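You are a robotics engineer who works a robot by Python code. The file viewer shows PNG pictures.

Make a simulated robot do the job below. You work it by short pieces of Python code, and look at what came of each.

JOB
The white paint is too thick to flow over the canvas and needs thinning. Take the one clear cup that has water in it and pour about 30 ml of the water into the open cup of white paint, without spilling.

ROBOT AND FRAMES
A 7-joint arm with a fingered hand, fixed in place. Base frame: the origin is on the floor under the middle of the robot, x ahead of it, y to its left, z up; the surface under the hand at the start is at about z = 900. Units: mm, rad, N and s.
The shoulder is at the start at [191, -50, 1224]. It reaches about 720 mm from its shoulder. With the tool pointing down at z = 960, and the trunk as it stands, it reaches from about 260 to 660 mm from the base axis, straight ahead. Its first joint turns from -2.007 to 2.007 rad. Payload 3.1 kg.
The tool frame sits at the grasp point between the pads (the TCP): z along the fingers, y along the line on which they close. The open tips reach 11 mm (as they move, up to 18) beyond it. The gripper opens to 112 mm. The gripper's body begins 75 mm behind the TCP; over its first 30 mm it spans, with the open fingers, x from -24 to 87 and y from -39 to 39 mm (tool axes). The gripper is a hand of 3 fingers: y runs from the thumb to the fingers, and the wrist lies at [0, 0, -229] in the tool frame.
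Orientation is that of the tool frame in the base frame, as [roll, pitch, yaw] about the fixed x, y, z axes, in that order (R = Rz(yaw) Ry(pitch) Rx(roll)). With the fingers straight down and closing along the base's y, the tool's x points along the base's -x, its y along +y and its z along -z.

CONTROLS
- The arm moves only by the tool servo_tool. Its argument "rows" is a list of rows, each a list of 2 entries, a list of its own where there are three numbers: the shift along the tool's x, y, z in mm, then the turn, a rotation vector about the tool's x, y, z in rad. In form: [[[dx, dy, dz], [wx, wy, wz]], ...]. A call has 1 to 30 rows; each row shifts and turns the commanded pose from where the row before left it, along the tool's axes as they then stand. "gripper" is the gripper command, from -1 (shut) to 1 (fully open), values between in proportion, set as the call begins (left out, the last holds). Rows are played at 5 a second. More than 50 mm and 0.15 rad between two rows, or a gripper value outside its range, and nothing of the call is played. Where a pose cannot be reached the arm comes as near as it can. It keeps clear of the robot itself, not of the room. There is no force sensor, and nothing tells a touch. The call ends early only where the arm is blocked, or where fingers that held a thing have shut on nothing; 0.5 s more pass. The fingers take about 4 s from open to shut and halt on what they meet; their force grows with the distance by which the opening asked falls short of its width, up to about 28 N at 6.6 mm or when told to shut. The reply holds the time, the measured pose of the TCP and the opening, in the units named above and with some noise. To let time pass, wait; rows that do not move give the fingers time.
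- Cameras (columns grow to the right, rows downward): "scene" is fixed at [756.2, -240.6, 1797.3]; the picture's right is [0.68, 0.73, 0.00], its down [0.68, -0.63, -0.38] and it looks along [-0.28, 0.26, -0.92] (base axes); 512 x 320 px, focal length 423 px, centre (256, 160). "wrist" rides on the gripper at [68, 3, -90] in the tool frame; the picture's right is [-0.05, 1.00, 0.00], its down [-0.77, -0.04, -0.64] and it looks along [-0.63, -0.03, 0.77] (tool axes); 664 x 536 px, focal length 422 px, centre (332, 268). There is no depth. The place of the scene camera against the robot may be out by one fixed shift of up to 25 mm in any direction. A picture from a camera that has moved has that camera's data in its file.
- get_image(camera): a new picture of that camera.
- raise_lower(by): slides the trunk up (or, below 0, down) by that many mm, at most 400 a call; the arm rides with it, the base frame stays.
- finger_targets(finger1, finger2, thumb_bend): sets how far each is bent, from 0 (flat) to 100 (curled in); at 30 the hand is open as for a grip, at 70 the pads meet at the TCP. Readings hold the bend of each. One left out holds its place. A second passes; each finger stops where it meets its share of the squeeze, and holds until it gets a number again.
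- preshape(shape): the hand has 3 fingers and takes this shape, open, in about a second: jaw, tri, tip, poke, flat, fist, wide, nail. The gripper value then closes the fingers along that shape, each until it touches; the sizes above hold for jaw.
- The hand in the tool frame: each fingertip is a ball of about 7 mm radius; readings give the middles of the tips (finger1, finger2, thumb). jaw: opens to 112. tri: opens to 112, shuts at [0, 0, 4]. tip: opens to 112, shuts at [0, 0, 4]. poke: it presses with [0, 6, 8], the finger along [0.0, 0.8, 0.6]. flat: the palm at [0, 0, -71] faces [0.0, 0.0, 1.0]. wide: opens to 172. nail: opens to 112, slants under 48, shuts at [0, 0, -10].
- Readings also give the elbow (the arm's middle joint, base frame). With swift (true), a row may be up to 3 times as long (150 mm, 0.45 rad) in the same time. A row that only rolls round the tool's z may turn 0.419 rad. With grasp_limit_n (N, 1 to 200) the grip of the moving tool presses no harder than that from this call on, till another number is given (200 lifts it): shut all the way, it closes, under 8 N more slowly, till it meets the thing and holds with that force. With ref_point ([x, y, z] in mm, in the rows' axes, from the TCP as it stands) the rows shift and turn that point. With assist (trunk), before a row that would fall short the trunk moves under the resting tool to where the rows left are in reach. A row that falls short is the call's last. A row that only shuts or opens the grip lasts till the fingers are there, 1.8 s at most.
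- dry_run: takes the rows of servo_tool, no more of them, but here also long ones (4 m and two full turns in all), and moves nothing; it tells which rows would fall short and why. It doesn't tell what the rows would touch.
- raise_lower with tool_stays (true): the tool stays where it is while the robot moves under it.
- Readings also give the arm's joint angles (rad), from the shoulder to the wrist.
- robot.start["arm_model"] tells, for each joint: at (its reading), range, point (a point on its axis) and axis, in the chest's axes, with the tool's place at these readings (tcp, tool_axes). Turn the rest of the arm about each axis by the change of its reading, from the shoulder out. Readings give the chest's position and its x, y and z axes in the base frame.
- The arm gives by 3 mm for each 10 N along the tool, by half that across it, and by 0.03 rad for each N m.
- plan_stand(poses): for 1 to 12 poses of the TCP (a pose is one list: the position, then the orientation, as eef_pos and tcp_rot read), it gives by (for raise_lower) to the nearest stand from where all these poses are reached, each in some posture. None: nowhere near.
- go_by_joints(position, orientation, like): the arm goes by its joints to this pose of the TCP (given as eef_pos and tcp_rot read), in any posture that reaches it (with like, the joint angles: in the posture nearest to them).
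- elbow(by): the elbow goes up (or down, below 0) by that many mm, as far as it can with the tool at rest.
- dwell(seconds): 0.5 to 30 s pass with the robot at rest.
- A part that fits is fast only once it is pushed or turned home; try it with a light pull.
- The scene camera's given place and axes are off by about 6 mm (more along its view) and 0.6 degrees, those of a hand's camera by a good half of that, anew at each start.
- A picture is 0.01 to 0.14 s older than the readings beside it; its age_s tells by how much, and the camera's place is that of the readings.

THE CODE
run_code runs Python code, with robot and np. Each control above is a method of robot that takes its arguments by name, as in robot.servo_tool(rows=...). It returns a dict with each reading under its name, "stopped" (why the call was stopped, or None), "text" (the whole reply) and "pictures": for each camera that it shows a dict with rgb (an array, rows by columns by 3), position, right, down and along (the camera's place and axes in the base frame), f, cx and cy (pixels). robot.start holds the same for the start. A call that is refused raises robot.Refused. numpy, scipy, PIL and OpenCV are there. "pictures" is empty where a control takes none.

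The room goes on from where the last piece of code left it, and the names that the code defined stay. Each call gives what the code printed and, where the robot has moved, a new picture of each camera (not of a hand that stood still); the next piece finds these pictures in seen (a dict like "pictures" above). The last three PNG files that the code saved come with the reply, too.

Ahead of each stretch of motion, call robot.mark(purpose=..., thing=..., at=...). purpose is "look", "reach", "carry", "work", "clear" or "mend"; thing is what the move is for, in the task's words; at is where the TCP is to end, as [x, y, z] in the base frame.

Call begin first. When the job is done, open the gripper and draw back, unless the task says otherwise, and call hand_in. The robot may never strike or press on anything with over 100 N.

Request:
begin()

```text
The code runs in /workdir/runs/start0.
time: 0.0
eef_pos: [420.9, -15.7, 1245.3]
tcp_rot: [3.142, 0.001, -3.141]
finger_gap: 111.9
shape: jaw
bend: [30.0, 30.0, 30.0]
fingertips: [[10.3, 62.1, 5.4], [-10.0, 62.6, 4.6], [-0.7, -63.6, 3.9]]
joint angles: [0.367, -0.515, -0.127, 1.888, 0.0, 1.379, -1.422]
elbow: [194.0, -51.4, 1482.7]
trunk travel left (down, up): [-821.0, 169.0]
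chest position: [0.8, 0.4, 1246.7]
chest axes: [[1.0, -0.0002, -0.0009], [0.0002, 1.0, -0.0003], [0.0009, 0.0003, 1.0]]
at 0 s; pictures: scene, wrist
```

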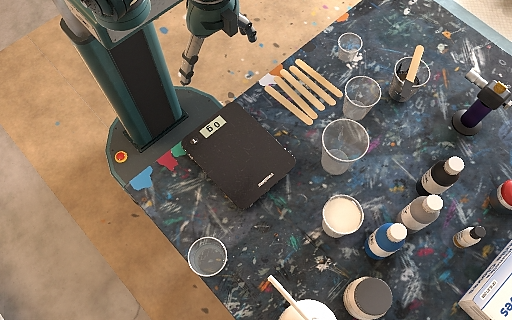

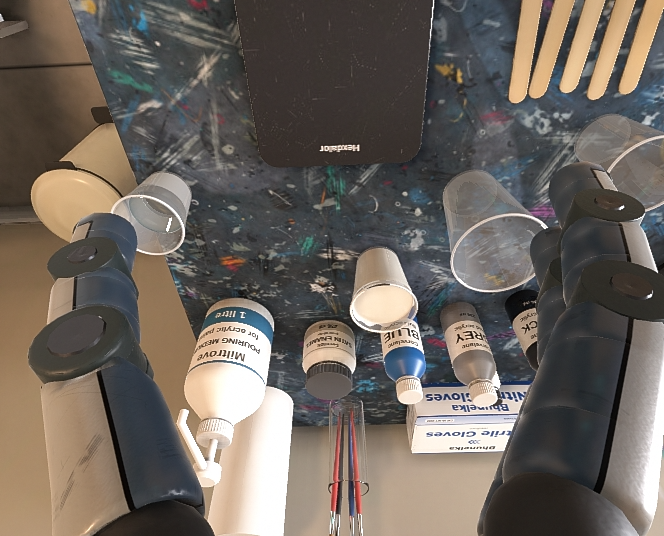

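```python
from PIL import Image
import cv2, json
print({k:v for k,v in robot.start.items() if k not in('pictures',)})
for c in ['scene','wrist']:
    p=robot.start['pictures'][c]
    print(c,{k:v for k,v in p.items() if k!='rgb'})
S0=robot.start['pictures']['scene'];W0=robot.start['pictures']['wrist']
Image.fromarray(S0['rgb']).resize((1536,960),Image.LANCZOS).save('s.png')
Image.fromarray(W0['rgb']).resize((1328,1072),Image.LANCZOS).save('w.png')
```

```text
{'stopped': None, 'text': 'time: 0.0\neef_pos: [420.9, -15.7, 1245.3]\ntcp_rot: [3.142, 0.001, -3.141]\nfinger_gap: 111.9\nshape: jaw\nbend: [30.0, 30.0, 30.0]\nfingertips: [[10.3, 62.1, 5.4], [-10.0, 62.6, 4.6], [-0.7, -63.6, 3.9]]\njoint angles: [0.367, -0.515, -0.127, 1.888, 0.0, 1.379, -1.422]\nelbow: [194.0, -51.4, 1482.7]\ntrunk travel left (down, up): [-821.0, 169.0]\nchest position: [0.8, 0.4, 1246.7]\nchest axes: [[1.0, -0.0002, -0.0009], [0.0002, 1.0, -0.0003], [0.0009, 0.0003, 1.0]]', 'time': 0.0, 'eef_pos': [420.9, -15.7, 1245.3], 'tcp_rot': [3.142, 0.001, -3.141], 'finger_gap': 111.9, 'shape': 'jaw', 'bend': [30.0, 30.0, 30.0], 'fingertips': [[10.3, 62.1, 5.4], [-10.0, 62.6, 4.6], [-0.7, -63.6, 3.9]], 'joint angles': [0.367, -0.515, -0.127, 1.888, 0.0, 1.379, -1.422], 'elbow': [194.0, -51.4, 1482.7], 'trunk travel left (down, up)': [-821.0, 169.0], 'chest position': [0.8, 0.4, 1246.7], 'chest axes': [[1.0, -0.0002, -0.0009], [0.0002, 1.0, -0.0003], [0.0009, 0.0003, 1.0]], 'arm_model': {'at': [0.36669, -0.5154, -0.12723, 1.88914, 0.0, 1.37951, -1.42209], 'range': [[-1.95477, 1.95477], [-2.35619, 2.35619], [-0.31416, 2.70526], [0.03491, 2.56563], [-2.86234, 2.86234], [-2.00713, 2.00713], [-3.00197, 3.00197]], 'point': [[59.0, -0.4, -102.9], [189.6, -50.6, -22.8], [189.6, -50.6, -2.8], [192.6, -50.2, 235.1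], [269.5, -38.7, 254.1], [419.5, -16.2, 224.9], [419.5, -16.2, 154.9]], 'axis': [[0.0009, 0.0003, -1.0], [0.0009, 0.0003, -1.0], [-0.148, 0.989, 0.0002], [-0.148, 0.989, 0.0002], [0.9711, 0.1454, -0.1891], [-0.1481, 0.989, 0.0001], [0.001, 0.0003, -1.0]], 'slides': [False, False, False, False, False, False, False], 'tcp': [419.7, -16.2, -3.8], 'tool_axes': [[-1.0, 0.0, -0.001], [0.0, 1.0, 0.0003], [0.001, 0.0003, -1.0]]}}
scene {'position': array([ 756.2, -240.6, 1797.3]), 'right': array([0.6817, 0.7316, 0.    ]), 'down': array([ 0.6766, -0.6304, -0.3805]), 'along': array([-0.2784,  0.2594, -0.9248]), 'f': 423.4, 'cx': 256.0, 'cy': 160.0, 'age_s': 0.04}
wrist {'position': array([ 354.7,  -12.7, 1336.5]), 'right': array([0.0474, 0.9989, 0.    ]), 'down': array([ 0.7711, -0.0366,  0.6357]), 'along': array([ 0.635 , -0.0301, -0.7719]), 'f': 422.5, 'cx': 332.0, 'cy': 268.0, 'age_s': 0.045}
at 0 s; pictures: s.png, w.png
```

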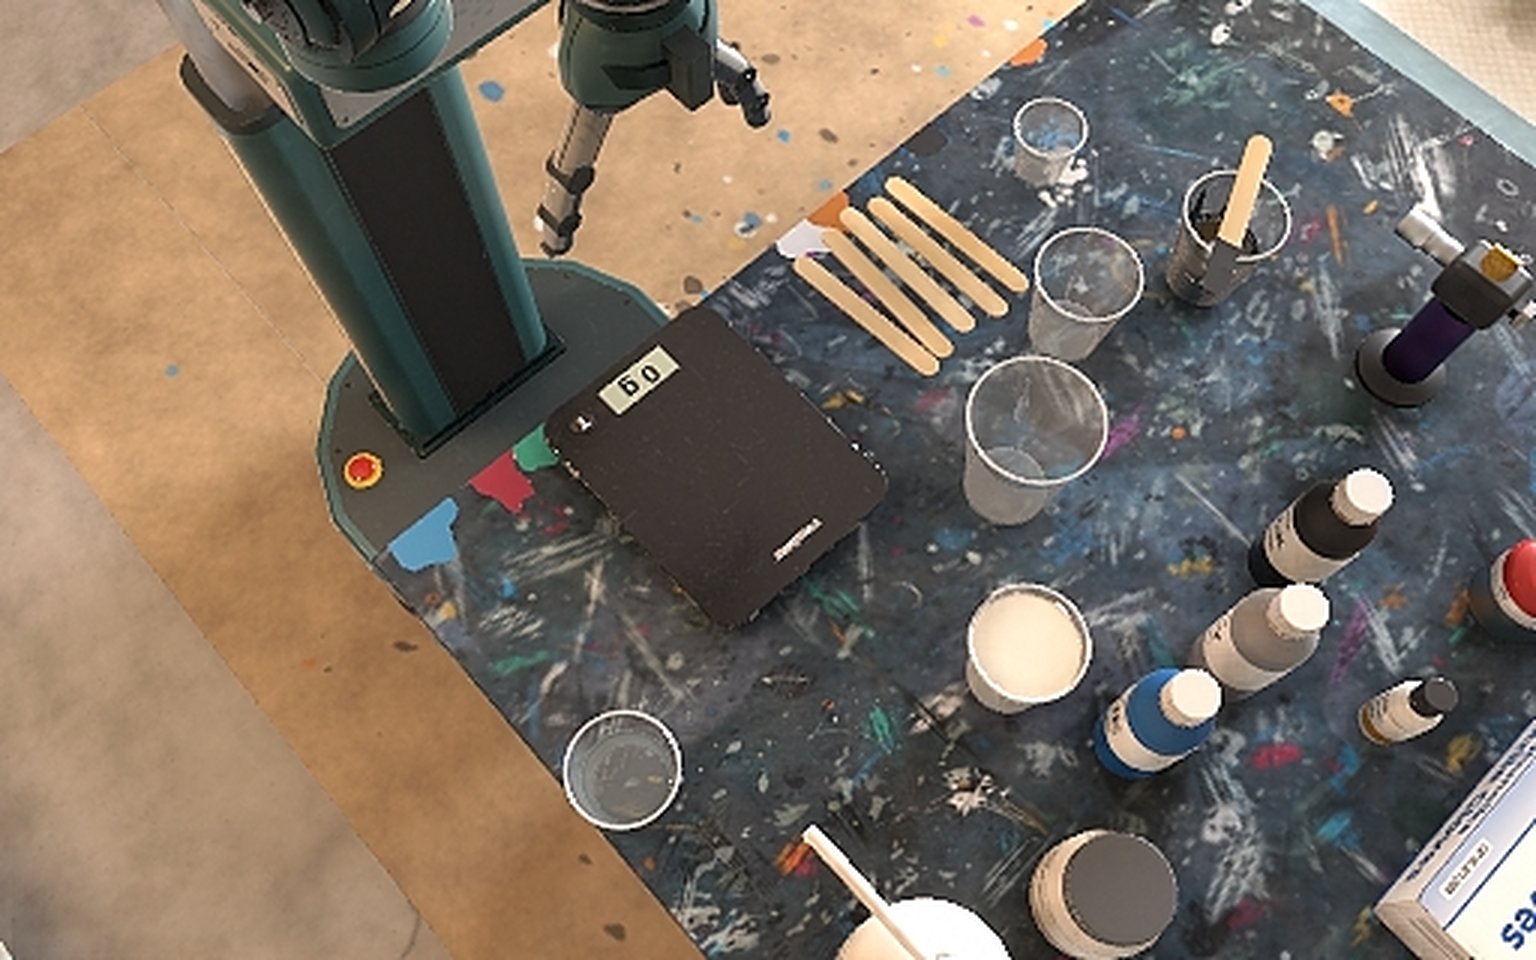

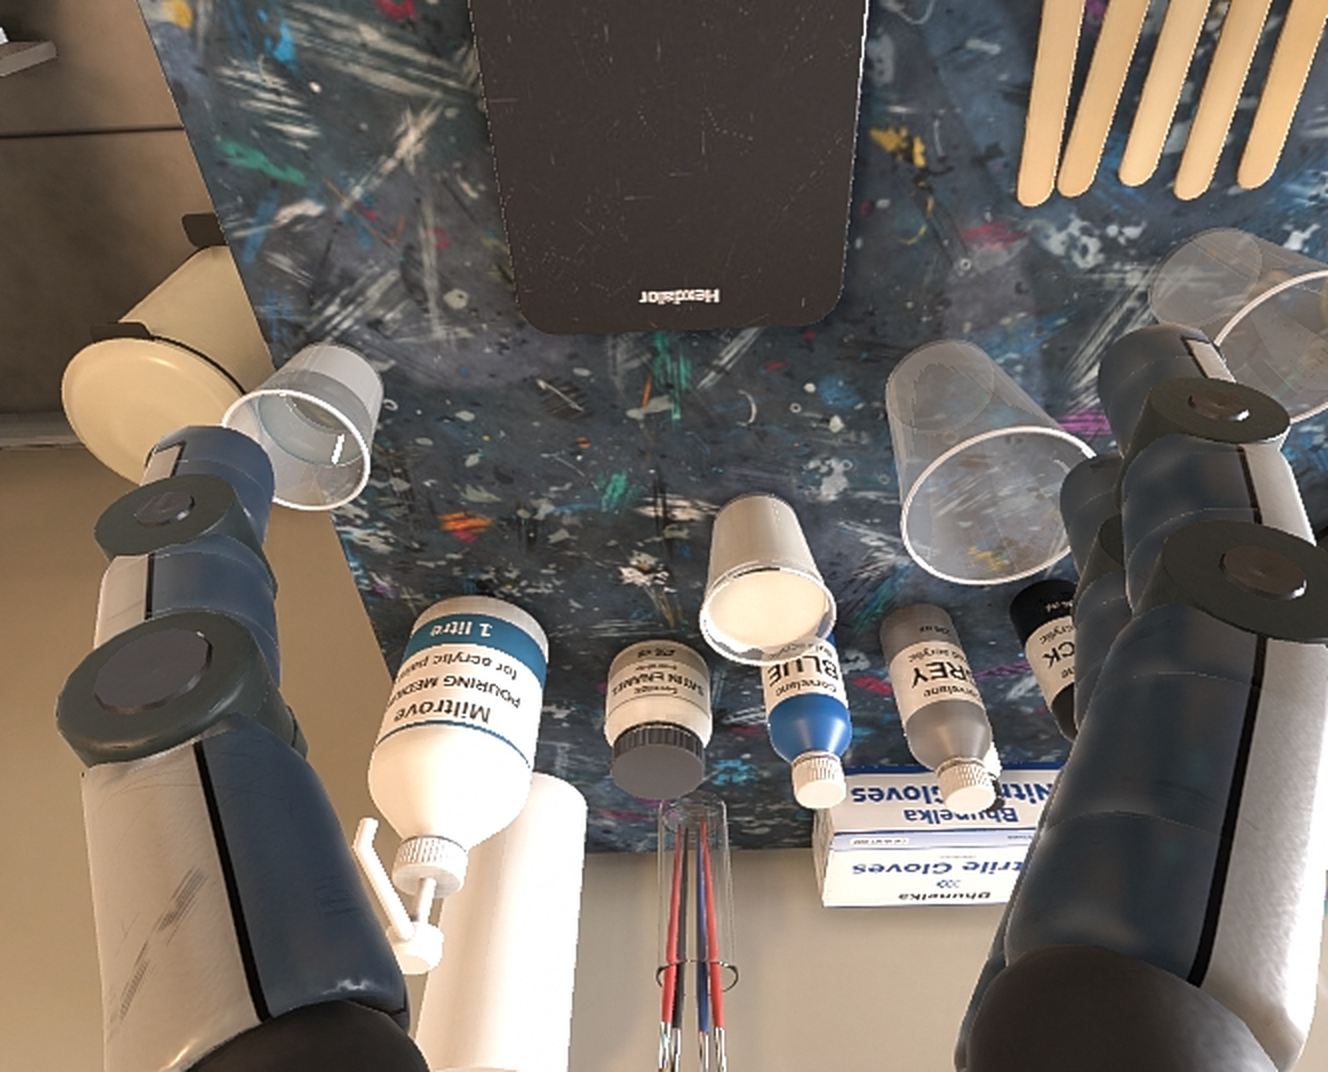

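```python
def avg(cam,n=6):
    ps=[robot.get_image(camera=cam)['pictures'][cam] for i in range(n)]
    p=dict(ps[-1]); p['rgb']=np.mean([q['rgb'].astype(float) for q in ps],0).round().astype(np.uint8)
    for k in ['position','right','down','along']: p[k]=np.mean([q[k] for q in ps],0)
    return p
S0=avg('scene');W0=avg('wrist')
def crop(p,x0,y0,x1,y1,s,name=None,grid=True,step=10):
    rgb=p['rgb'] if isinstance(p,dict) else p
    im=cv2.resize(rgb[y0:y1,x0:x1],None,fx=s,fy=s,interpolation=cv2.INTER_CUBIC)
    if grid:
        for x in range((x0//step+1)*step,x1,step):
            X=int((x-x0+.5)*s); cv2.line(im,(X,0),(X,8),(255,255,0),1); cv2.putText(im,str(x),(X-12,20),0,0.35,(255,255,0),1)
        for y in range((y0//step+1)*step,y1,step):
            Y=int((y-y0+.5)*s); cv2.line(im,(0,Y),(8,Y),(255,255,0),1); cv2.putText(im,str(y),(10,Y+4),0,0.35,(255,255,0),1)
    if name: Image.fromarray(im).save(name)
    return im
a=crop(W0,100,160,200,265,8);b=crop(W0,335,235,435,340,8)
Image.fromarray(np.hstack([a,b])).save('a.png')
a=crop(S0,175,225,240,290,12);b=crop(S0,310,182,375,247,12)
Image.fromarray(np.hstack([a,b])).save('b.png')
crop(S0,310,20,440,185,7,'c.png')
print(W0['position'],W0['along'])
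```

```text
[ 354.7  -12.7 1336.5] [ 0.635  -0.0301 -0.7719]
at 0 s; pictures: a.png, b.png, c.png
```

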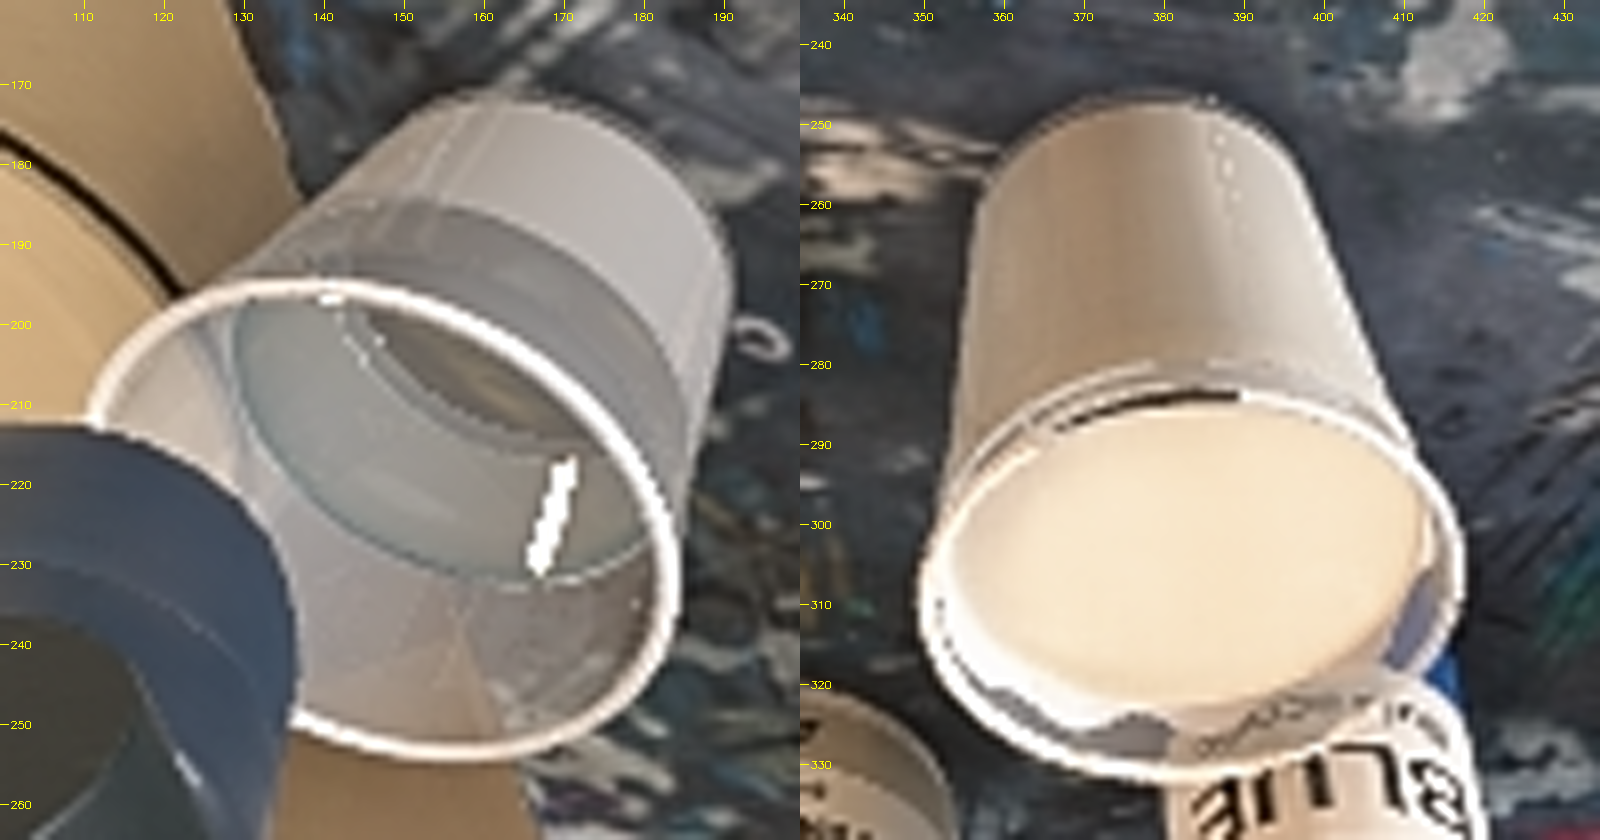

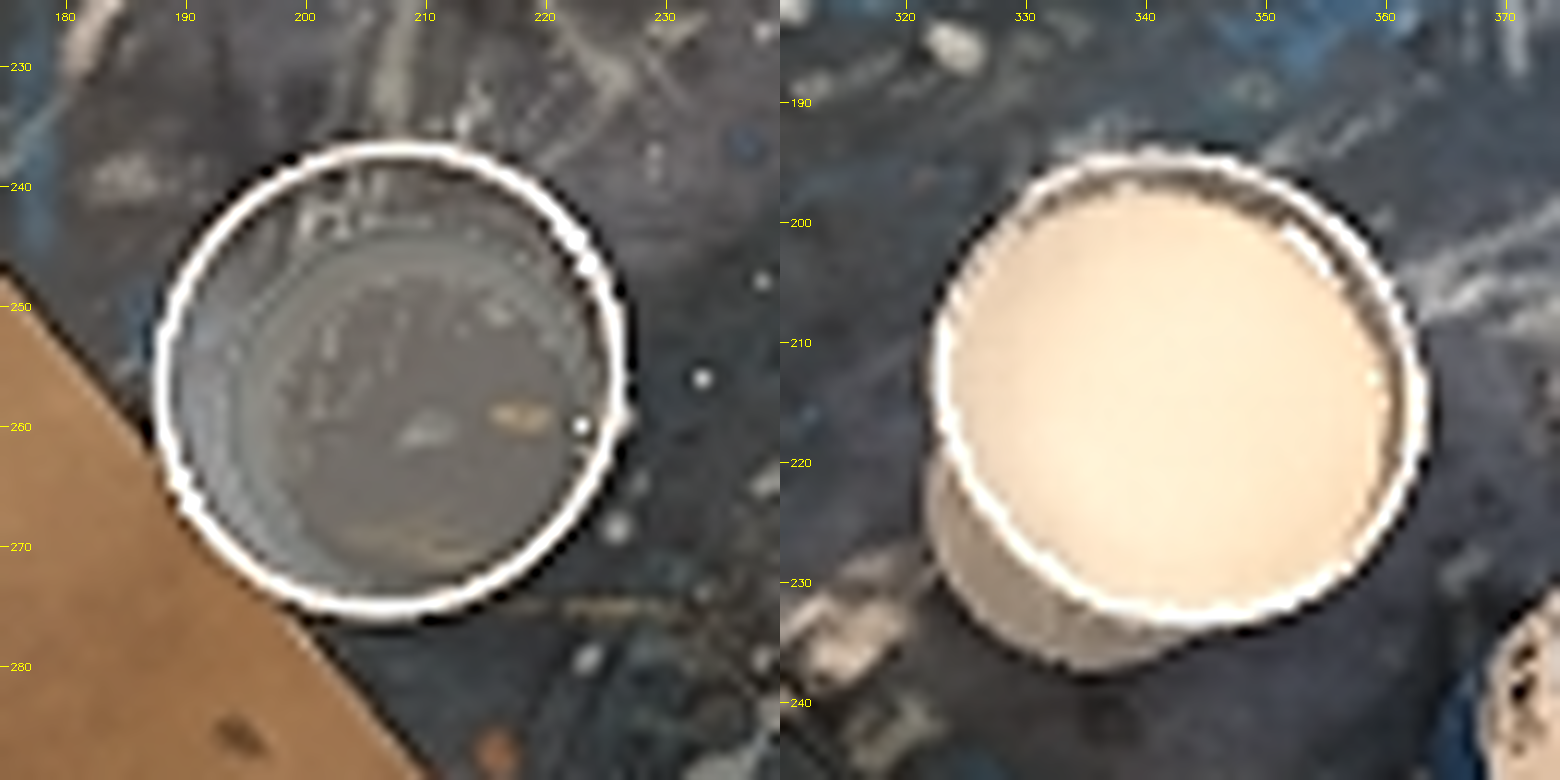

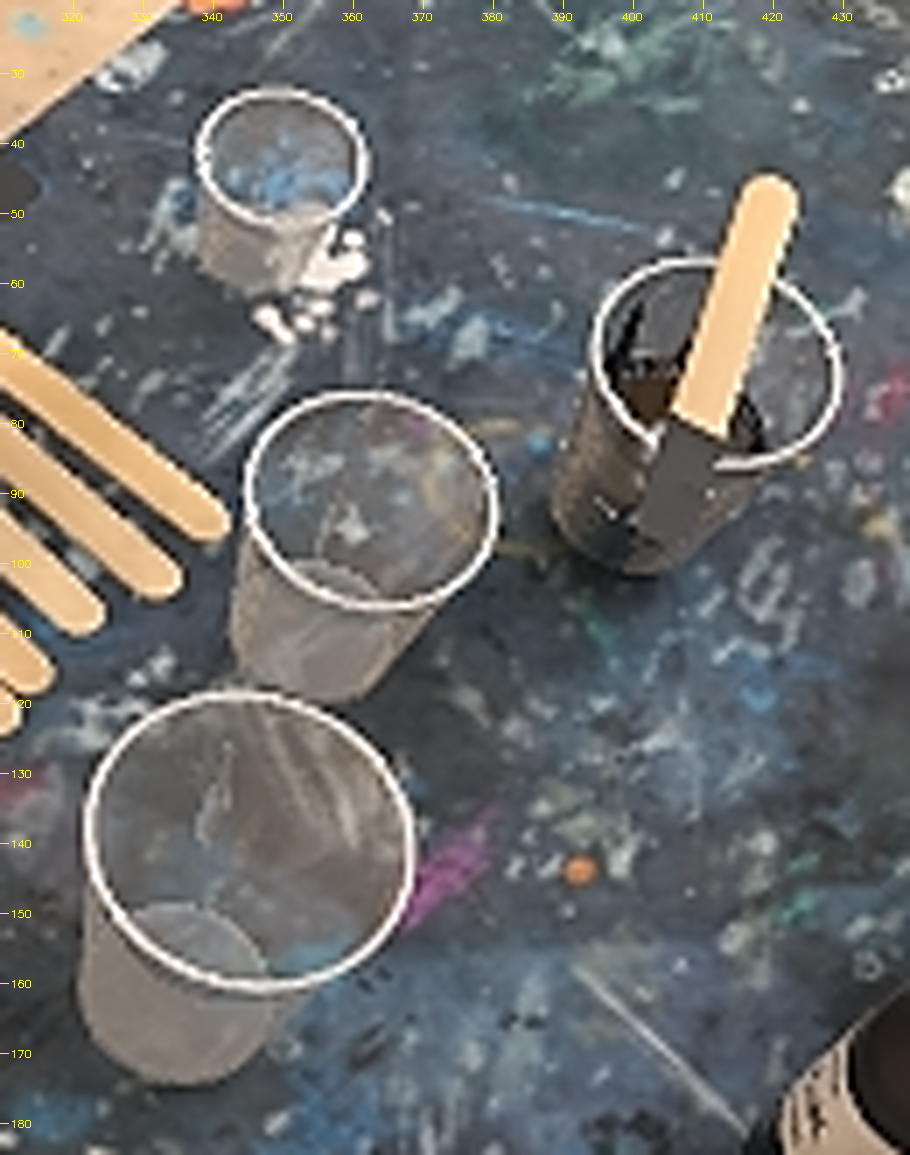

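```python
from scipy.optimize import least_squares
from scipy.spatial.transform import Rotation as Rot
from scipy.ndimage import map_coordinates
def axes(p):
    A=np.array([p['right'],p['down'],p['along']],float); U,_,Vt=np.linalg.svd(A); return U@Vt
def proj(p,P):
    c=(np.atleast_2d(P)-p['position'])@axes(p).T
    return np.c_[p['cx']+p['f']*c[:,0]/c[:,2]-.5,p['cy']+p['f']*c[:,1]/c[:,2]-.5]
def ray(p,uv):
    uv=np.atleast_2d(uv).astype(float)
    return np.c_[(uv[:,0]+.5-p['cx'])/p['f'],(uv[:,1]+.5-p['cy'])/p['f'],np.ones(len(uv))]@axes(p)
def onz(p,uv,z):
    d=ray(p,uv); return p['position']+d*((z-p['position'][2])/d[:,2])[:,None]
def ortho(p,z,x0=250,x1=950,y0=-350,y1=400,s=1):
    X,Y=np.meshgrid(np.arange(x0,x1,1/s),np.arange(y0,y1,1/s),indexing='ij')
    uv=proj(p,np.c_[X.ravel(),Y.ravel(),np.full(X.size,z)]).astype(np.float32)
    return cv2.remap(p['rgb'],uv[:,0].reshape(X.shape),uv[:,1].reshape(X.shape),cv2.INTER_CUBIC)
oS=ortho(S0,900);oW=ortho(W0,900)
Image.fromarray(np.hstack([oS,oW])).save('a.png')
M=[]
for i in range(60,640,25):
  for j in range(60,690,25):
    t=oW[i-22:i+22,j-22:j+22]; sr=oS[i-58:i+58,j-58:j+58]
    if (t.sum(2)==0).any(): continue
    t=cv2.GaussianBlur(t,(0,0),1.2)
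    r=cv2.matchTemplate(sr,t,cv2.TM_CCOEFF_NORMED); _,mx,_,l=cv2.minMaxLoc(r)
    if mx>0.85 and 0<l[0]<72 and 0<l[1]<72:
        x,y=l; dx=.5*(r[y,x-1]-r[y,x+1])/(r[y,x-1]-2*r[y,x]+r[y,x+1]); dy=.5*(r[y-1,x]-r[y+1,x])/(r[y-1,x]-2*r[y,x]+r[y+1,x])
        M.append((250+i,-350+j,y+dy-36,x+dx-36,mx))
M=np.array(M);np.set_printoptions(precision=2,suppress=True,linewidth=150);print(M)
```

```text
[[ 435.   -240.     -0.38   -2.39    0.87]
 [ 435.   -215.     -0.17   -0.85    0.94]
 [ 435.   -190.     -0.16   -0.54    0.94]
 [ 435.   -165.     -0.03   -0.23    0.97]
 [ 435.   -140.      0.14    0.37    0.96]
 [ 435.   -115.      0.45    0.76    0.91]
 [ 460.   -240.     -0.2    -2.86    0.91]
 [ 460.   -215.      0.19   -1.39    0.94]
 [ 460.   -190.      0.2    -1.04    0.94]
 [ 460.   -165.      0.72   -0.08    0.96]
 [ 460.   -140.      0.78    0.11    0.98]
 [ 460.   -115.      0.78    0.4     0.94]
 [ 460.    110.      2.39    3.94    0.93]
 [ 460.    135.      3.      4.7     0.9 ]
 [ 460.    160.      2.85    4.75    0.95]
 [ 460.    185.      1.17    4.88    0.94]
 [ 460.    210.      4.18    5.22    0.95]
 [ 460.    235.      3.26    5.63    0.94]
 [ 460.    260.      4.27    5.62    0.95]
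 [ 485.   -215.      0.77   -1.32    0.98]
 [ 485.   -190.      0.88   -0.88    0.98]
 [ 485.   -165.      0.8    -0.3     0.97]
 [ 485.   -140.      0.9    -0.03    0.98]
 [ 485.   -115.      0.99    0.14    0.91]
 [ 485.    110.      2.77    3.97    0.94]
 [ 485.    135.      2.9     3.96    0.89]
 [ 485.    160.      2.72    4.64    0.95]
 [ 485.    185.      2.88    4.68    0.94]
 [ 485.    210.      3.36    4.99    0.96]
 [ 485.    235.      3.41    5.43    0.94]
 [ 485.    260.      3.75    5.45    0.95]
 [ 510.   -215.      0.93   -1.47    0.97]
 [ 510.   -190.      1.08   -0.89    0.97]
 [ 510.   -165.      1.35   -0.27    0.96]
 [ 510.   -140.      1.62   -0.12    0.97]
 [ 510.    110.      3.16    3.87    0.94]
 [ 510.    135.      3.56    4.      0.96]
 [ 510.    160.      3.11    4.56    0.95]
 [ 510.    185.      3.3     4.58    0.94]
 [ 510.    210.      3.63    4.88    0.94]
 [ 510.    235.      3.53    5.17    0.94]
 [ 510.    260.      3.02    4.85    0.85]
 [ 535.   -140.      2.2    -0.22    0.97]
 [ 535.   -115.      2.25    0.07    0.93]
 [ 535.    -40.     -9.65    7.4     0.93]
 [ 535.    -15.     -9.58    6.92    0.92]
 [ 535.     10.     -9.55    7.54    0.91]
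 [ 535.    110.      3.57    3.61    0.94]
 [ 560.   -140.      2.54   -0.25    0.94]
 [ 560.   -115.      2.67    0.1     0.95]
 [ 560.    -90.      2.51    0.56    0.87]
 [ 560.    -15.     -9.56    6.9     0.9 ]
 [ 585.   -140.      2.8    -0.54    0.93]
 [ 585.   -115.      3.17   -0.18    0.92]
 [ 585.    -90.      3.31    0.03    0.92]
 [ 585.    -65.      3.61    0.84    0.95]
 [ 585.    -40.      3.69    1.1     0.94]
 [ 585.    -15.      3.88    1.48    0.94]
 [ 585.     10.      3.87    1.89    0.95]
 [ 585.     35.      4.1     2.1     0.93]
 [ 585.     60.      4.46    2.52    0.96]
 [ 585.     85.      4.32    2.91    0.96]
 [ 585.    110.      2.58    2.97    0.94]
 [ 610.   -140.      3.45   -0.72    0.91]
 [ 610.   -115.      3.48   -0.21    0.9 ]
 [ 610.    -90.      3.49   -0.11    0.9 ]
 [ 610.    -65.      4.06    0.65    0.93]
 [ 610.    -40.      4.14    1.02    0.97]
 [ 610.    -15.      4.19    1.39    0.96]
 [ 610.     10.      4.22    1.93    0.94]
 [ 610.     35.      4.47    2.12    0.94]
 [ 610.     60.      4.7     2.45    0.96]
 [ 610.     85.      4.9     2.74    0.96]
 [ 610.    110.      2.05    4.38    0.93]
 [ 635.   -165.      3.77   -0.75    0.94]
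 [ 635.   -140.      3.84   -0.71    0.93]
 [ 635.   -115.      4.05   -0.19    0.87]
 [ 635.    -65.      4.36    0.59    0.85]
 [ 635.    -40.      4.17    0.92    0.97]
 [ 635.    -15.      4.21    1.23    0.97]
 [ 635.     10.      4.65    1.96    0.94]
 [ 635.     35.      4.71    2.11    0.94]
 [ 635.     60.      4.92    2.38    0.97]
 [ 635.     85.      5.05    2.59    0.97]
 [ 660.   -165.      4.2    -1.17    0.93]
 [ 660.   -140.      4.22   -1.07    0.95]
 [ 660.   -115.      4.69   -0.41    0.9 ]
 [ 660.    -90.      4.67    0.05    0.87]
 [ 660.    -65.      4.78    0.31    0.86]
 [ 660.    -40.      4.67    0.61    0.92]
 [ 660.    -15.      4.99    1.      0.95]
 [ 685.   -190.      4.26   -1.73    0.92]
 [ 685.   -115.      4.86   -0.47    0.93]
 [ 685.    -90.      4.88   -0.27    0.93]
 [ 685.    -65.      5.25    0.25    0.93]
 [ 685.    -40.      5.32    0.71    0.94]
 [ 685.    -15.      5.41    0.89    0.95]
 [ 685.    185.      6.3     3.94    0.89]
 [ 710.   -215.      4.72   -2.25    0.86]
 [ 710.   -190.      5.04   -1.84    0.92]
 [ 710.   -115.      5.01   -0.29    0.92]
 [ 710.    -90.      5.09   -0.34    0.93]
 [ 710.    -65.      5.76    0.08    0.89]
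 [ 710.    -40.      5.76    0.68    0.93]
 [ 735.   -115.      5.67   -0.68    0.86]
 [ 735.    -90.      5.7    -0.81    0.87]
 [ 735.    -65.      6.02   -0.02    0.95]
 [ 735.    -40.      6.1     0.13    0.93]
 [ 760.    -90.      6.06   -0.9     0.89]
 [ 760.    -65.      6.23   -0.11    0.95]
 [ 760.    -40.      6.29    0.07    0.92]
 [ 785.   -115.      7.79   20.1     0.92]
 [ 785.    -40.      6.51    0.1     0.85]
 [ 885.    -90.    -34.22   11.19    0.87]]
at 0 s; pictures: a.png
```

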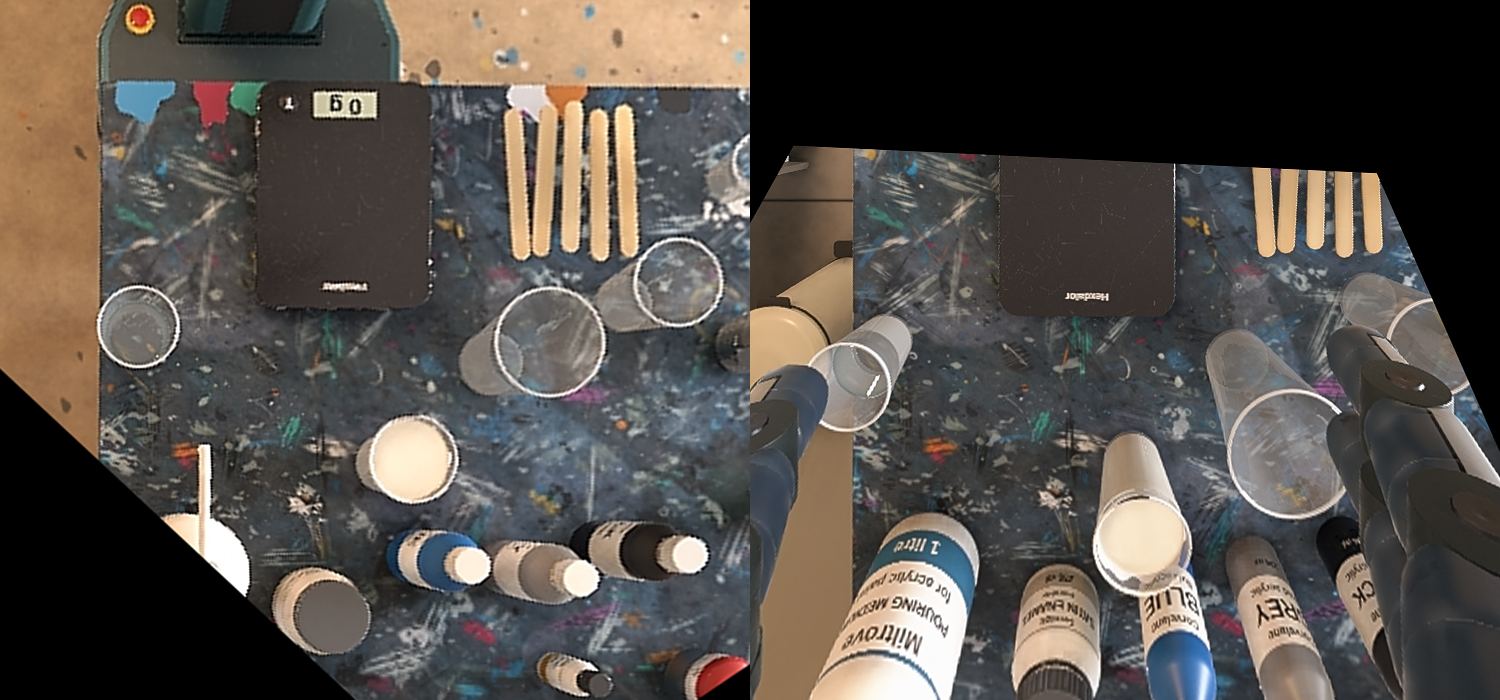

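```python
good=(np.abs(M[:,2])<7)&(np.abs(M[:,3])<6.5)
Mg=M[good]
uvW=proj(W0,np.c_[Mg[:,0]-.5,Mg[:,1]-.5,np.full(len(Mg),900)]);uvS=proj(S0,np.c_[Mg[:,0]-.5+Mg[:,2],Mg[:,1]-.5+Mg[:,3],np.full(len(Mg),900)])
def adj(p,dp,dr):
    q=dict(p); A=axes(p)@Rot.from_rotvec(dr).as_matrix().T
    q['position']=p['position']+dp; q['right'],q['down'],q['along']=A; return q
def res(x):
    s=adj(S0,x[:3],x[3:6]);w=adj(W0,x[6:9],x[9:12])
    e=(proj(s,onz(w,uvW,900+x[12]))-uvS).ravel()/0.15
    return np.r_[e,x[:3]/15,x[3:6]/0.007,x[6:9]/2.5,x[9:12]/0.004,x[12]/2]
r=least_squares(res,np.zeros(13),loss='soft_l1');print(r.x[:3],r.x[3:6]*57.3,r.x[6:9],r.x[9:12]*57.3,r.x[12],np.median(np.abs(r.fun)))
cal=r.x
S=adj(S0,cal[:3],cal[3:6]);W=adj(W0,cal[6:9],cal[9:12])
def cp(pts,x0,y0,s,ox=0): 
    a=np.array(pts,float); return np.c_[x0+(a[:,0]-ox)/s-.5,y0+a[:,1]/s-.5]
wr_W=cp([(95,415),(130,345),(200,302),(300,286),(400,300),(500,342),(590,415),(650,500),(672,590),(650,675),(580,730),(470,752),(380,745),(300,720)],100,160,8)
wr_S=cp([(400,148),(500,175),(575,240),(619,360),(600,470),(520,565),(380,608),(260,575),(188,495),(162,380),(185,280),(270,185)],175,225,12)
pr_W=cp([(925,580),(960,490),(1040,430),(1180,388),(1300,403),(1400,455),(1458,560),(1425,665),(1320,745),(1170,774),(1040,745),(955,680)],335,235,8,800)
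pr_S=cp([(1150,160),(1270,185),(1370,265),(1420,390),(1390,520),(1310,592),(1200,616),(1080,590),(985,510),(942,380),(975,260),(1050,183)],310,182,12,780)
def circres(p,uv,c,r):
    P=onz(p,uv,c[2]); return np.hypot(P[:,0]-c[0],P[:,1]-c[1])-r
for nm,a,b,x0 in [('water',wr_W,wr_S,[590,-210,980,37]),('paint',pr_W,pr_S,[710,30,990,38])]:
    r=least_squares(lambda x:np.r_[circres(W,a,x[:3],x[3]),circres(S,b,x[:3],x[3])],x0);print(nm,r.x,r.fun.std())
    if nm=='water': wrim=r.x
    else: prim=r.x
wl=cp([(232,350),(260,440),(330,510),(430,565),(530,585),(600,572),(645,545),(685,410),(620,305),(530,238),(420,202),(330,205)],100,160,8)
wb=cp([(440,102),(500,94),(570,108),(650,150),(710,215),(733,280)],100,160,8)
wbi=cp([(345,320),(390,375),(460,425),(540,455)],100,160,8)
pl=cp([(960,600),(1040,680),(1160,707),(1290,683),(1380,620),(1425,530),(1180,365),(1060,385),(1300,380)],335,235,8,800)
pb=cp([(985,185),(1040,128),(1110,100),(1180,97),(1250,125),(1300,180)],335,235,8,800)
for nm,a,c in [('wl',wl,wrim),('wb',wb,wrim),('wb+',np.r_[wb,wbi],wrim),('pl',pl,prim),('pb',pb,prim)]:
    r=least_squares(lambda x:circres(W,a,[c[0],c[1],x[0]],x[1]),[930,30]);print(nm,r.x,r.fun.std())
```

```text
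[ -7.72  -3.64 -14.2 ] [ 0.36 -0.18  0.21] [0.19 0.1  0.73] [-0.04  0.04 -0.05] -0.2654632918848116 0.3656014129334532
water [ 588.9  -213.91  974.22   36.02] 0.3358125678723532
paint [707.77  30.88 986.36  38.76] 0.6246075313520405
wl [942.21  29.99] 0.6563386145453908
wb [905.85  27.22] 0.11424135406664424
wb+ [910.08  29.43] 0.4020105801961898
pl [975.92  35.47] 0.6209671643169917
pb [901.58  27.14] 0.4837702875092248
at 0 s; pictures: none, as the robot has not moved
```

```python
am=robot.start['arm_model']
def fk(q,chest=np.array([0.8,0.4,1246.7])):
    R=np.eye(3);t=np.zeros(3);pts=[]
    for i in range(7):
        a=np.array(am['axis'][i]);p=np.array(am['point'][i]);pts.append(R@p+t+chest)
        Ri=Rot.from_rotvec(a/np.linalg.norm(a)*(q[i]-am['at'][i])).as_matrix()
        t=t+R@(p-Ri@p);R=R@Ri
    return R@np.array(am['tcp'])+t+chest,R@np.array(am['tool_axes']).T,np.array(pts)
def Rside(yaw,pitch):
    y,p=np.radians([yaw,pitch]); z=np.array([np.cos(y)*np.cos(p),np.sin(y)*np.cos(p),-np.sin(p)])
    x=np.array([np.cos(y)*np.sin(p),np.sin(y)*np.sin(p),np.cos(p)]); return np.c_[x,np.cross(z,x),z]
def pose(r): return np.array(r['eef_pos']),Rot.from_euler('xyz',r['tcp_rot']).as_matrix()
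def rows_of(p0,R0,path):
    rows=[]
    for p,R in path:
        rows.append([(R0.T@(p-p0)).tolist(),Rot.from_matrix(R0.T@R).as_rotvec().tolist()]);p0,R0=p,R
    return rows
def ik(p,R,q0):
    lo,hi=np.array(am['range']).T
    def f(q):
        a,b,_=fk(q);return np.r_[a-p,300*Rot.from_matrix(b.T@R).as_rotvec(),0.5*(q-q0)]
    return least_squares(f,q0,bounds=(lo,hi)).x
YAW,PIT=-22,16
Rg=Rside(YAW,PIT)
Cw=np.array([589,-214,943.])
pre=Cw-Rg[:,2]*85+np.array([0,0,8])
print(pre)
p0,R0=pose(robot.start)
N=30
def ease(N,k=4):
    v=np.minimum(1,np.minimum(np.arange(1,N+1),np.arange(N,0,-1))/k);return np.cumsum(v)/v.sum()
path=[]
for s in ease(N):
    R=Rside(YAW*s,90+(PIT-90)*s)@Rot.from_rotvec([0,0,-np.pi*(1-s)]).as_matrix()
    p=p0+(pre-p0)*s; p[2]=p0[2]+(pre[2]-p0[2])*(0.55*s+0.45*s*s)
    path.append((p,R))
rows=rows_of(p0,R0,path)
print(max(np.linalg.norm(r[1]) for r in rows))
print(robot.dry_run(rows=rows)['text'])
q=np.array(am['at'])
for p,R in path:
    q=ik(p,R,q)
    print(q,p,fk(q)[2][5])
qg=ik(pre,Rg,np.array([.4,0,1.3,1.9,0,-1.4,1.57]));print(qg)
for s in np.linspace(0,1,11):
    a,b,c=fk(np.array(am['at'])*(1-s)+qg*s);print(a,b[:,2],c[5])
```

```text
[ 513.24 -183.39  974.43]
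0.13899984974530194
every row is in reach
fingertips at the last pose, as now bent (base frame): [[497.0, -243.0, 982.0], [492.0, -241.0, 963.0], [540.0, -126.0, 973.0]]
[ 0.37 -0.51 -0.13  1.89 -0.    1.37 -1.39] [ 421.76  -17.25 1243.91] [ 419.05  -17.17 1472.59]
[ 0.37 -0.5  -0.15  1.92 -0.01  1.34 -1.34] [ 423.47  -20.36 1241.07] [ 415.3   -20.2  1469.62]
[ 0.36 -0.48 -0.18  1.97 -0.01  1.28 -1.26] [ 426.03  -25.02 1236.65] [ 409.68  -24.59 1464.76]
[ 0.36 -0.45 -0.21  2.03 -0.02  1.2  -1.15] [ 429.45  -31.23 1230.46] [ 402.23  -30.18 1457.53]
[ 0.36 -0.42 -0.24  2.09 -0.02  1.12 -1.04] [ 432.87  -37.44 1223.94] [ 394.86  -35.47 1449.45]
[ 0.35 -0.39 -0.26  2.16 -0.03  1.04 -0.93] [ 436.29  -43.65 1217.08] [ 387.6   -40.45 1440.52]
[ 0.34 -0.35 -0.29  2.22 -0.03  0.95 -0.83] [ 439.71  -49.86 1209.89] [ 380.49  -45.14 1430.74]
[ 0.33 -0.31 -0.31  2.28 -0.03  0.86 -0.73] [ 443.13  -56.07 1202.37] [ 373.54  -49.54 1420.13]
[ 0.39 -0.39 -0.31  2.34 -0.05  0.76 -0.56] [ 446.55  -62.28 1194.51] [ 366.79  -53.66 1408.68]
[ 0.43 -0.44 -0.31  2.4  -0.08  0.66 -0.4 ] [ 449.97  -68.49 1186.32] [ 360.27  -57.51 1396.41]
[ 0.44 -0.44 -0.31  2.46 -0.11  0.55 -0.26] [ 453.39  -74.7  1177.79] [ 354.01  -61.11 1383.32]
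[ 0.43 -0.39 -0.31  2.53 -0.13  0.43 -0.14] [ 456.81  -80.91 1168.93] [ 348.04  -64.47 1369.43]
[ 0.52 -0.53 -0.27  2.57 -0.3   0.32  0.2 ] [ 460.23  -87.12 1159.73] [ 342.37  -67.59 1354.75]
[ 0.69 -0.81 -0.18  2.57 -0.74  0.24  0.85] [ 463.65  -93.34 1150.2 ] [ 337.03  -70.48 1339.28]
[ 0.82 -0.98 -0.09  2.57 -1.35  0.22  1.63] [ 467.07  -99.55 1140.34] [ 332.02  -73.18 1323.02]
[ 1.05 -1.27  0.07  2.49 -1.78  0.28  2.24] [ 470.49 -105.76 1130.14] [ 327.4   -75.73 1306.01]
[ 1.22 -1.46  0.2   2.42 -2.04  0.35  2.65] [ 473.91 -111.97 1119.6 ] [ 323.21  -78.13 1288.27]
[ 1.33 -1.57  0.3   2.38 -2.23  0.42  2.97] [ 477.33 -118.18 1108.74] [ 319.45  -80.38 1269.82]
[ 1.85 -2.03  0.55  2.04 -2.21  0.39  3.  ] [ 480.75 -124.39 1097.53] [ 316.14  -82.5  1250.68]
[ 1.95 -2.12  0.64  1.91 -2.1   0.4   3.  ] [ 484.17 -130.6  1086.  ] [ 324.64  -77.32 1241.96]
[ 1.95 -2.13  0.7   1.83 -1.98  0.42  3.  ] [ 487.59 -136.81 1074.12] [ 337.68  -72.55 1235.75]
[ 1.95 -2.13  0.77  1.73 -1.86  0.44  3.  ] [ 491.01 -143.02 1061.92] [ 352.55  -69.89 1228.97]
[ 1.95 -2.12  0.84  1.62 -1.75  0.44  3.  ] [ 494.43 -149.23 1049.38] [ 368.95  -69.32 1220.87]
[ 1.95 -2.11  0.93  1.49 -1.65  0.45  3.  ] [ 497.85 -155.44 1036.5 ] [ 386.67  -70.71 1210.51]
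[ 1.95 -2.1   1.04  1.33 -1.55  0.46  3.  ] [ 501.27 -161.65 1023.29] [ 405.77  -73.48 1196.17]
[ 1.95 -2.09  1.2   1.09 -1.46  0.48  3.  ] [ 504.69 -167.86 1009.75] [ 427.57  -74.55 1171.74]
[ 1.95 -2.14  1.96  0.03 -1.4   0.66  3.  ] [ 508.11 -174.08  995.87] [ 426.91  -50.34 1062.61]
[ 1.95 -2.11  1.94  0.03 -1.34  0.62  3.  ] [ 510.68 -178.73  985.25] [ 431.53  -64.38 1067.82]
[ 1.95 -2.08  1.94  0.03 -1.3   0.58  3.  ] [ 512.39 -181.84  978.06] [ 434.15  -75.92 1070.26]
[ 1.95 -2.07  1.94  0.03 -1.28  0.56  3.  ] [ 513.24 -183.39  974.43] [ 435.25  -82.38 1071.09]
[ 0.39 -0.01  1.45  2.33  0.   -1.93  1.57]
[ 420.5  -15.8 1242.9] [ 0.  0. -1.] [ 420.3  -15.8 1471.6]
[ 481.59  -22.56 1195.62] [ 0.13  0.01 -0.99] [ 452.12  -25.41 1422.4 ]
[ 531.95  -36.19 1148.59] [ 0.26  0.01 -0.97] [ 473.47  -38.74 1369.67]
[ 570.31  -55.   1103.69] [ 0.38 -0.   -0.93] [ 483.83  -54.16 1315.4 ]
[ 595.97  -77.14 1062.74] [ 0.49 -0.03 -0.87] [ 483.2   -70.   1261.58]
[ 608.84 -100.71 1027.4 ] [ 0.6  -0.07 -0.8 ] [ 472.15  -84.67 1210.05]
[ 609.39 -123.86  999.11] [ 0.69 -0.12 -0.71] [ 451.71  -96.73 1162.53]
[ 598.56 -144.94  979.  ] [ 0.77 -0.17 -0.62] [ 423.36 -105.04 1120.48]
[ 577.76 -162.54  967.93] [ 0.83 -0.24 -0.51] [ 388.86 -108.76 1085.11]
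[ 548.68 -175.6   966.37] [ 0.87 -0.3  -0.4 ] [ 350.2  -107.46 1057.29]
[ 513.24 -183.39  974.43] [ 0.89 -0.36 -0.28] [ 309.43 -101.08 1037.58]
at 0 s; pictures: scene, wrist
```

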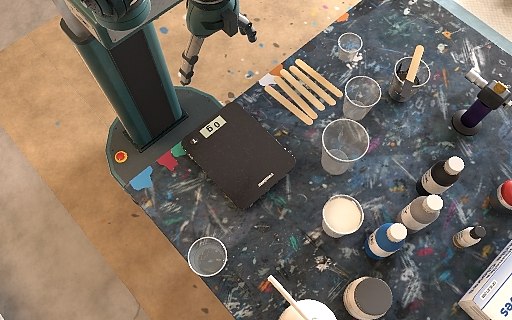

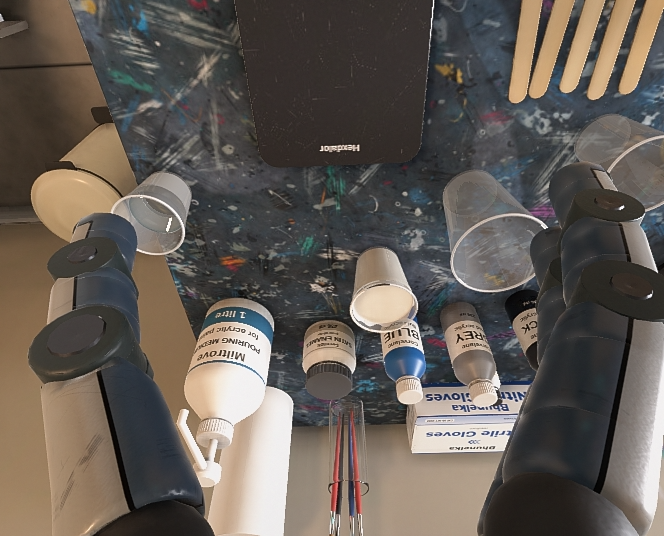

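```python
YAW,PIT=-20,17
Rg=Rside(YAW,PIT)
hd=np.array([np.cos(np.radians(YAW)),np.sin(np.radians(YAW)),0])
pre=Cw-hd*58+np.array([0,0,50])
qg=ik(pre,Rg,np.array([.4,0,1.3,2.2,0,-1.8,1.57]));print(pre,qg)
qq=ik(Cw-hd*8,Rg,qg);print('grasp',qq)
q0=np.array(am['at'])
path=[]
for s in ease(30):
    q=q0*(1-s)+qg*s; q[5]-=0.42*np.sin(np.pi*s)*s**.5*1.2; q[2]-=0.06*np.sin(np.pi*s)
    a,b,c=fk(q); a=a+(p0-fk(q0)[0])*(1-s)
    path.append((a,Rot.from_matrix(b).as_matrix()));print(q,a,b[:,2])
path[-1]=(pre,Rg)
rows=rows_of(p0,R0,path);print(max(np.linalg.norm(r[1]) for r in rows),max(np.linalg.norm(r[0]) for r in rows))
print(robot.dry_run(rows=rows)['text'])
for yaw,az in [(0,50),(0,70),(0,90),(-10,60),(10,60)]:
    print('yaw',yaw,'az',az)
    d=np.array([np.cos(np.radians(az)),np.sin(np.radians(az)),0]);ax=np.cross([0,0,1],d)
    lip=np.array([708,31,1015.])-d*16; off=-d*36-np.array([8,0,31])
    q=qq
    for s in np.linspace(0,1,8): q=ik((Cw-hd*8)*(1-s)+(lip+off+[0,0,20])*s,Rside(YAW*(1-s)+yaw*s,PIT),q)
    for th in range(0,66,5):
        Rt=Rot.from_rotvec(ax*np.radians(th)).as_matrix()
        q=ik(lip+Rt@off,Rt@Rside(yaw,PIT),q)
        if th%15==0: print(th,q,lip+Rt@off)
```

```text
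[ 534.5  -194.16  993.  ] [ 0.43 -0.02  1.3   2.35 -0.06 -1.78  1.54]
grasp [ 0.42 -0.02  1.46  1.97 -0.05 -1.57  1.56]
[ 0.37 -0.51 -0.12  1.89 -0.    1.35 -1.39] [ 426.95  -16.23 1241.65] [ 0.02  0.   -1.  ]
[ 0.37 -0.5  -0.09  1.9  -0.    1.28 -1.34] [ 439.59  -17.4  1234.44] [ 0.05  0.01 -1.  ]
[ 0.37 -0.49 -0.06  1.91 -0.    1.18 -1.26] [ 459.08  -19.55 1224.  ] [ 0.1   0.01 -0.99]
[ 0.37 -0.47 -0.01  1.93 -0.01  1.04 -1.15] [ 485.38  -23.25 1210.96] [ 0.18  0.01 -0.98]
[ 0.37 -0.45  0.03  1.95 -0.01  0.9  -1.04] [ 511.42  -27.96 1199.14] [ 0.26  0.01 -0.97]
[ 0.38 -0.43  0.08  1.97 -0.01  0.75 -0.93] [ 536.67  -33.65 1188.65] [ 0.34  0.01 -0.94]
[ 0.38 -0.41  0.13  1.98 -0.01  0.6  -0.82] [ 560.65  -40.28 1179.53] [ 0.42  0.01 -0.91]
[ 0.38 -0.4   0.18  2.   -0.01  0.45 -0.71] [ 582.93  -47.76 1171.7 ] [ 0.5   0.   -0.87]
[ 0.38 -0.38  0.22  2.02 -0.02  0.3  -0.6 ] [ 603.13  -55.98 1165.01] [ 0.57 -0.01 -0.82]
[ 0.39 -0.36  0.27  2.03 -0.02  0.15 -0.49] [ 620.95  -64.82 1159.27] [ 0.63 -0.02 -0.77]
[ 0.39 -0.34  0.32  2.05 -0.02  0.   -0.38] [ 636.14  -74.13 1154.21] [ 0.69 -0.03 -0.72]
[ 0.39 -0.32  0.37  2.07 -0.02 -0.14 -0.27] [ 648.55  -83.78 1149.53] [ 0.75 -0.05 -0.66]
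[ 0.39 -0.3   0.42  2.09 -0.02 -0.29 -0.16] [ 658.11  -93.61 1144.94] [ 0.79 -0.06 -0.6 ]
[ 0.4  -0.29  0.47  2.1  -0.03 -0.42 -0.05] [ 664.82 -103.48 1140.17] [ 0.83 -0.08 -0.55]
[ 0.4  -0.27  0.53  2.12 -0.03 -0.56  0.06] [ 668.75 -113.27 1134.95] [ 0.86 -0.1  -0.49]
[ 0.4  -0.25  0.58  2.14 -0.03 -0.68  0.17] [ 670.02 -122.85 1129.08] [ 0.89 -0.11 -0.44]
[ 0.4  -0.23  0.63  2.15 -0.03 -0.81  0.28] [ 668.79 -132.11 1122.39] [ 0.91 -0.13 -0.4 ]
[ 0.4  -0.21  0.69  2.17 -0.04 -0.92  0.39] [ 665.25 -140.98 1114.78] [ 0.92 -0.15 -0.36]
[ 0.41 -0.19  0.74  2.19 -0.04 -1.03  0.5 ] [ 659.6  -149.36 1106.19] [ 0.93 -0.17 -0.32]
[ 0.41 -0.18  0.8   2.2  -0.04 -1.13  0.61] [ 652.04 -157.18 1096.64] [ 0.94 -0.19 -0.29]
[ 0.41 -0.16  0.86  2.22 -0.04 -1.23  0.72] [ 642.76 -164.39 1086.16] [ 0.94 -0.2  -0.27]
[ 0.41 -0.14  0.92  2.24 -0.04 -1.32  0.83] [ 631.93 -170.92 1074.86] [ 0.94 -0.22 -0.26]
[ 0.42 -0.12  0.97  2.26 -0.05 -1.41  0.94] [ 619.73 -176.73 1062.87] [ 0.94 -0.24 -0.25]
[ 0.42 -0.1   1.03  2.27 -0.05 -1.48  1.05] [ 606.3  -181.77 1050.34] [ 0.94 -0.25 -0.25]
[ 0.42 -0.08  1.09  2.29 -0.05 -1.56  1.16] [ 591.79 -186.01 1037.48] [ 0.93 -0.27 -0.25]
[ 0.42 -0.07  1.15  2.31 -0.05 -1.63  1.27] [ 576.33 -189.41 1024.49] [ 0.92 -0.29 -0.26]
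[ 0.42 -0.05  1.21  2.32 -0.05 -1.69  1.38] [ 560.08 -191.96 1011.61] [ 0.91 -0.3  -0.27]
[ 0.43 -0.03  1.26  2.34 -0.06 -1.74  1.46] [ 547.44 -193.3  1002.15] [ 0.91 -0.32 -0.28]
[ 0.43 -0.02  1.29  2.35 -0.06 -1.77  1.51] [ 538.84 -193.93  996.01] [ 0.9  -0.32 -0.29]
[ 0.43 -0.02  1.3   2.35 -0.06 -1.78  1.54] [ 534.5  -194.16  993.  ] [ 0.9  -0.33 -0.29]
0.1532172038076978 29.585340996150755
every row is in reach
fingertips at the last pose, as now bent (base frame): [[520.0, -255.0, 1001.0], [514.0, -253.0, 982.0], [559.0, -136.0, 992.0]]
yaw 0 az 50
0 [ 0.12 -0.15  1.28  1.95  0.03 -1.36  1.57] [666.58  -8.83 984.  ]
15 [ 0.08 -0.14  1.09  2.05  0.14 -1.11  1.35] [662.32 -13.91 995.7 ]
30 [ 0.   -0.09  0.94  2.06  0.34 -0.83  1.03] [ 660.15  -16.49 1008.72]
45 [-0.13  0.02  0.85  1.97  0.71 -0.61  0.52] [ 660.23  -16.4  1022.17]
60 [-0.27  0.12  0.85  1.81  1.29 -0.56 -0.22] [ 662.54  -13.64 1035.13]
yaw 0 az 70
0 [ 0.14 -0.15  1.28  1.87  0.01 -1.29  1.57] [682.21 -17.86 984.  ]
15 [ 0.1  -0.13  1.17  1.95  0.12 -1.17  1.3 ] [679.92 -24.16 995.08]
30 [ 0.04 -0.11  1.08  1.98  0.28 -1.06  1.  ] [ 678.69  -27.55 1007.52]
45 [-0.04 -0.07  1.01  1.97  0.47 -0.98  0.66] [ 678.6   -27.8  1020.47]
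60 [-0.13 -0.02  0.99  1.93  0.69 -0.95  0.29] [ 679.66  -24.89 1033.05]
yaw 0 az 90
0 [ 0.15 -0.14  1.3   1.78 -0.   -1.21  1.57] [700. -21. 984.]
15 [ 0.11 -0.13  1.26  1.81  0.1  -1.22  1.29] [700.   -27.8  994.37]
30 [ 0.07 -0.12  1.24  1.83  0.2  -1.25  1.01] [ 700.    -31.68 1006.15]
45 [ 0.03 -0.1   1.23  1.84  0.29 -1.3   0.74] [ 700.    -32.38 1018.54]
60 [-0.   -0.1   1.24  1.83  0.36 -1.36  0.48] [ 700.    -29.85 1030.68]
yaw -10 az 60
0 [ 0.02 -0.12  1.28  1.9   0.27 -1.31  1.58] [674.   -14.03 984.  ]
15 [-0.02 -0.1   1.17  1.96  0.39 -1.18  1.3 ] [670.67 -19.8  995.41]
30 [-0.08 -0.07  1.08  1.96  0.55 -1.05  0.97] [ 668.93  -22.82 1008.15]
45 [-0.15 -0.03  1.02  1.93  0.75 -0.97  0.59] [ 668.9   -22.87 1021.36]
60 [-0.23  0.02  1.01  1.84  0.98 -0.95  0.18] [ 670.58  -19.96 1034.14]
yaw 10 az 60
0 [ 0.24 -0.18  1.28  1.88 -0.24 -1.3   1.56] [674.   -14.03 984.  ]
15 [ 0.2  -0.16  1.1   1.99 -0.13 -1.06  1.36] [670.67 -19.8  995.41]
30 [ 0.12 -0.13  0.95  2.03  0.05 -0.81  1.08] [ 668.93  -22.82 1008.15]
45 [-0.02 -0.02  0.85  1.99  0.37 -0.59  0.64] [ 668.9   -22.87 1021.36]
60 [-0.21  0.14  0.82  1.87  0.92 -0.48 -0.04] [ 670.58  -19.96 1034.14]
at 0 s; pictures: scene, wrist
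```

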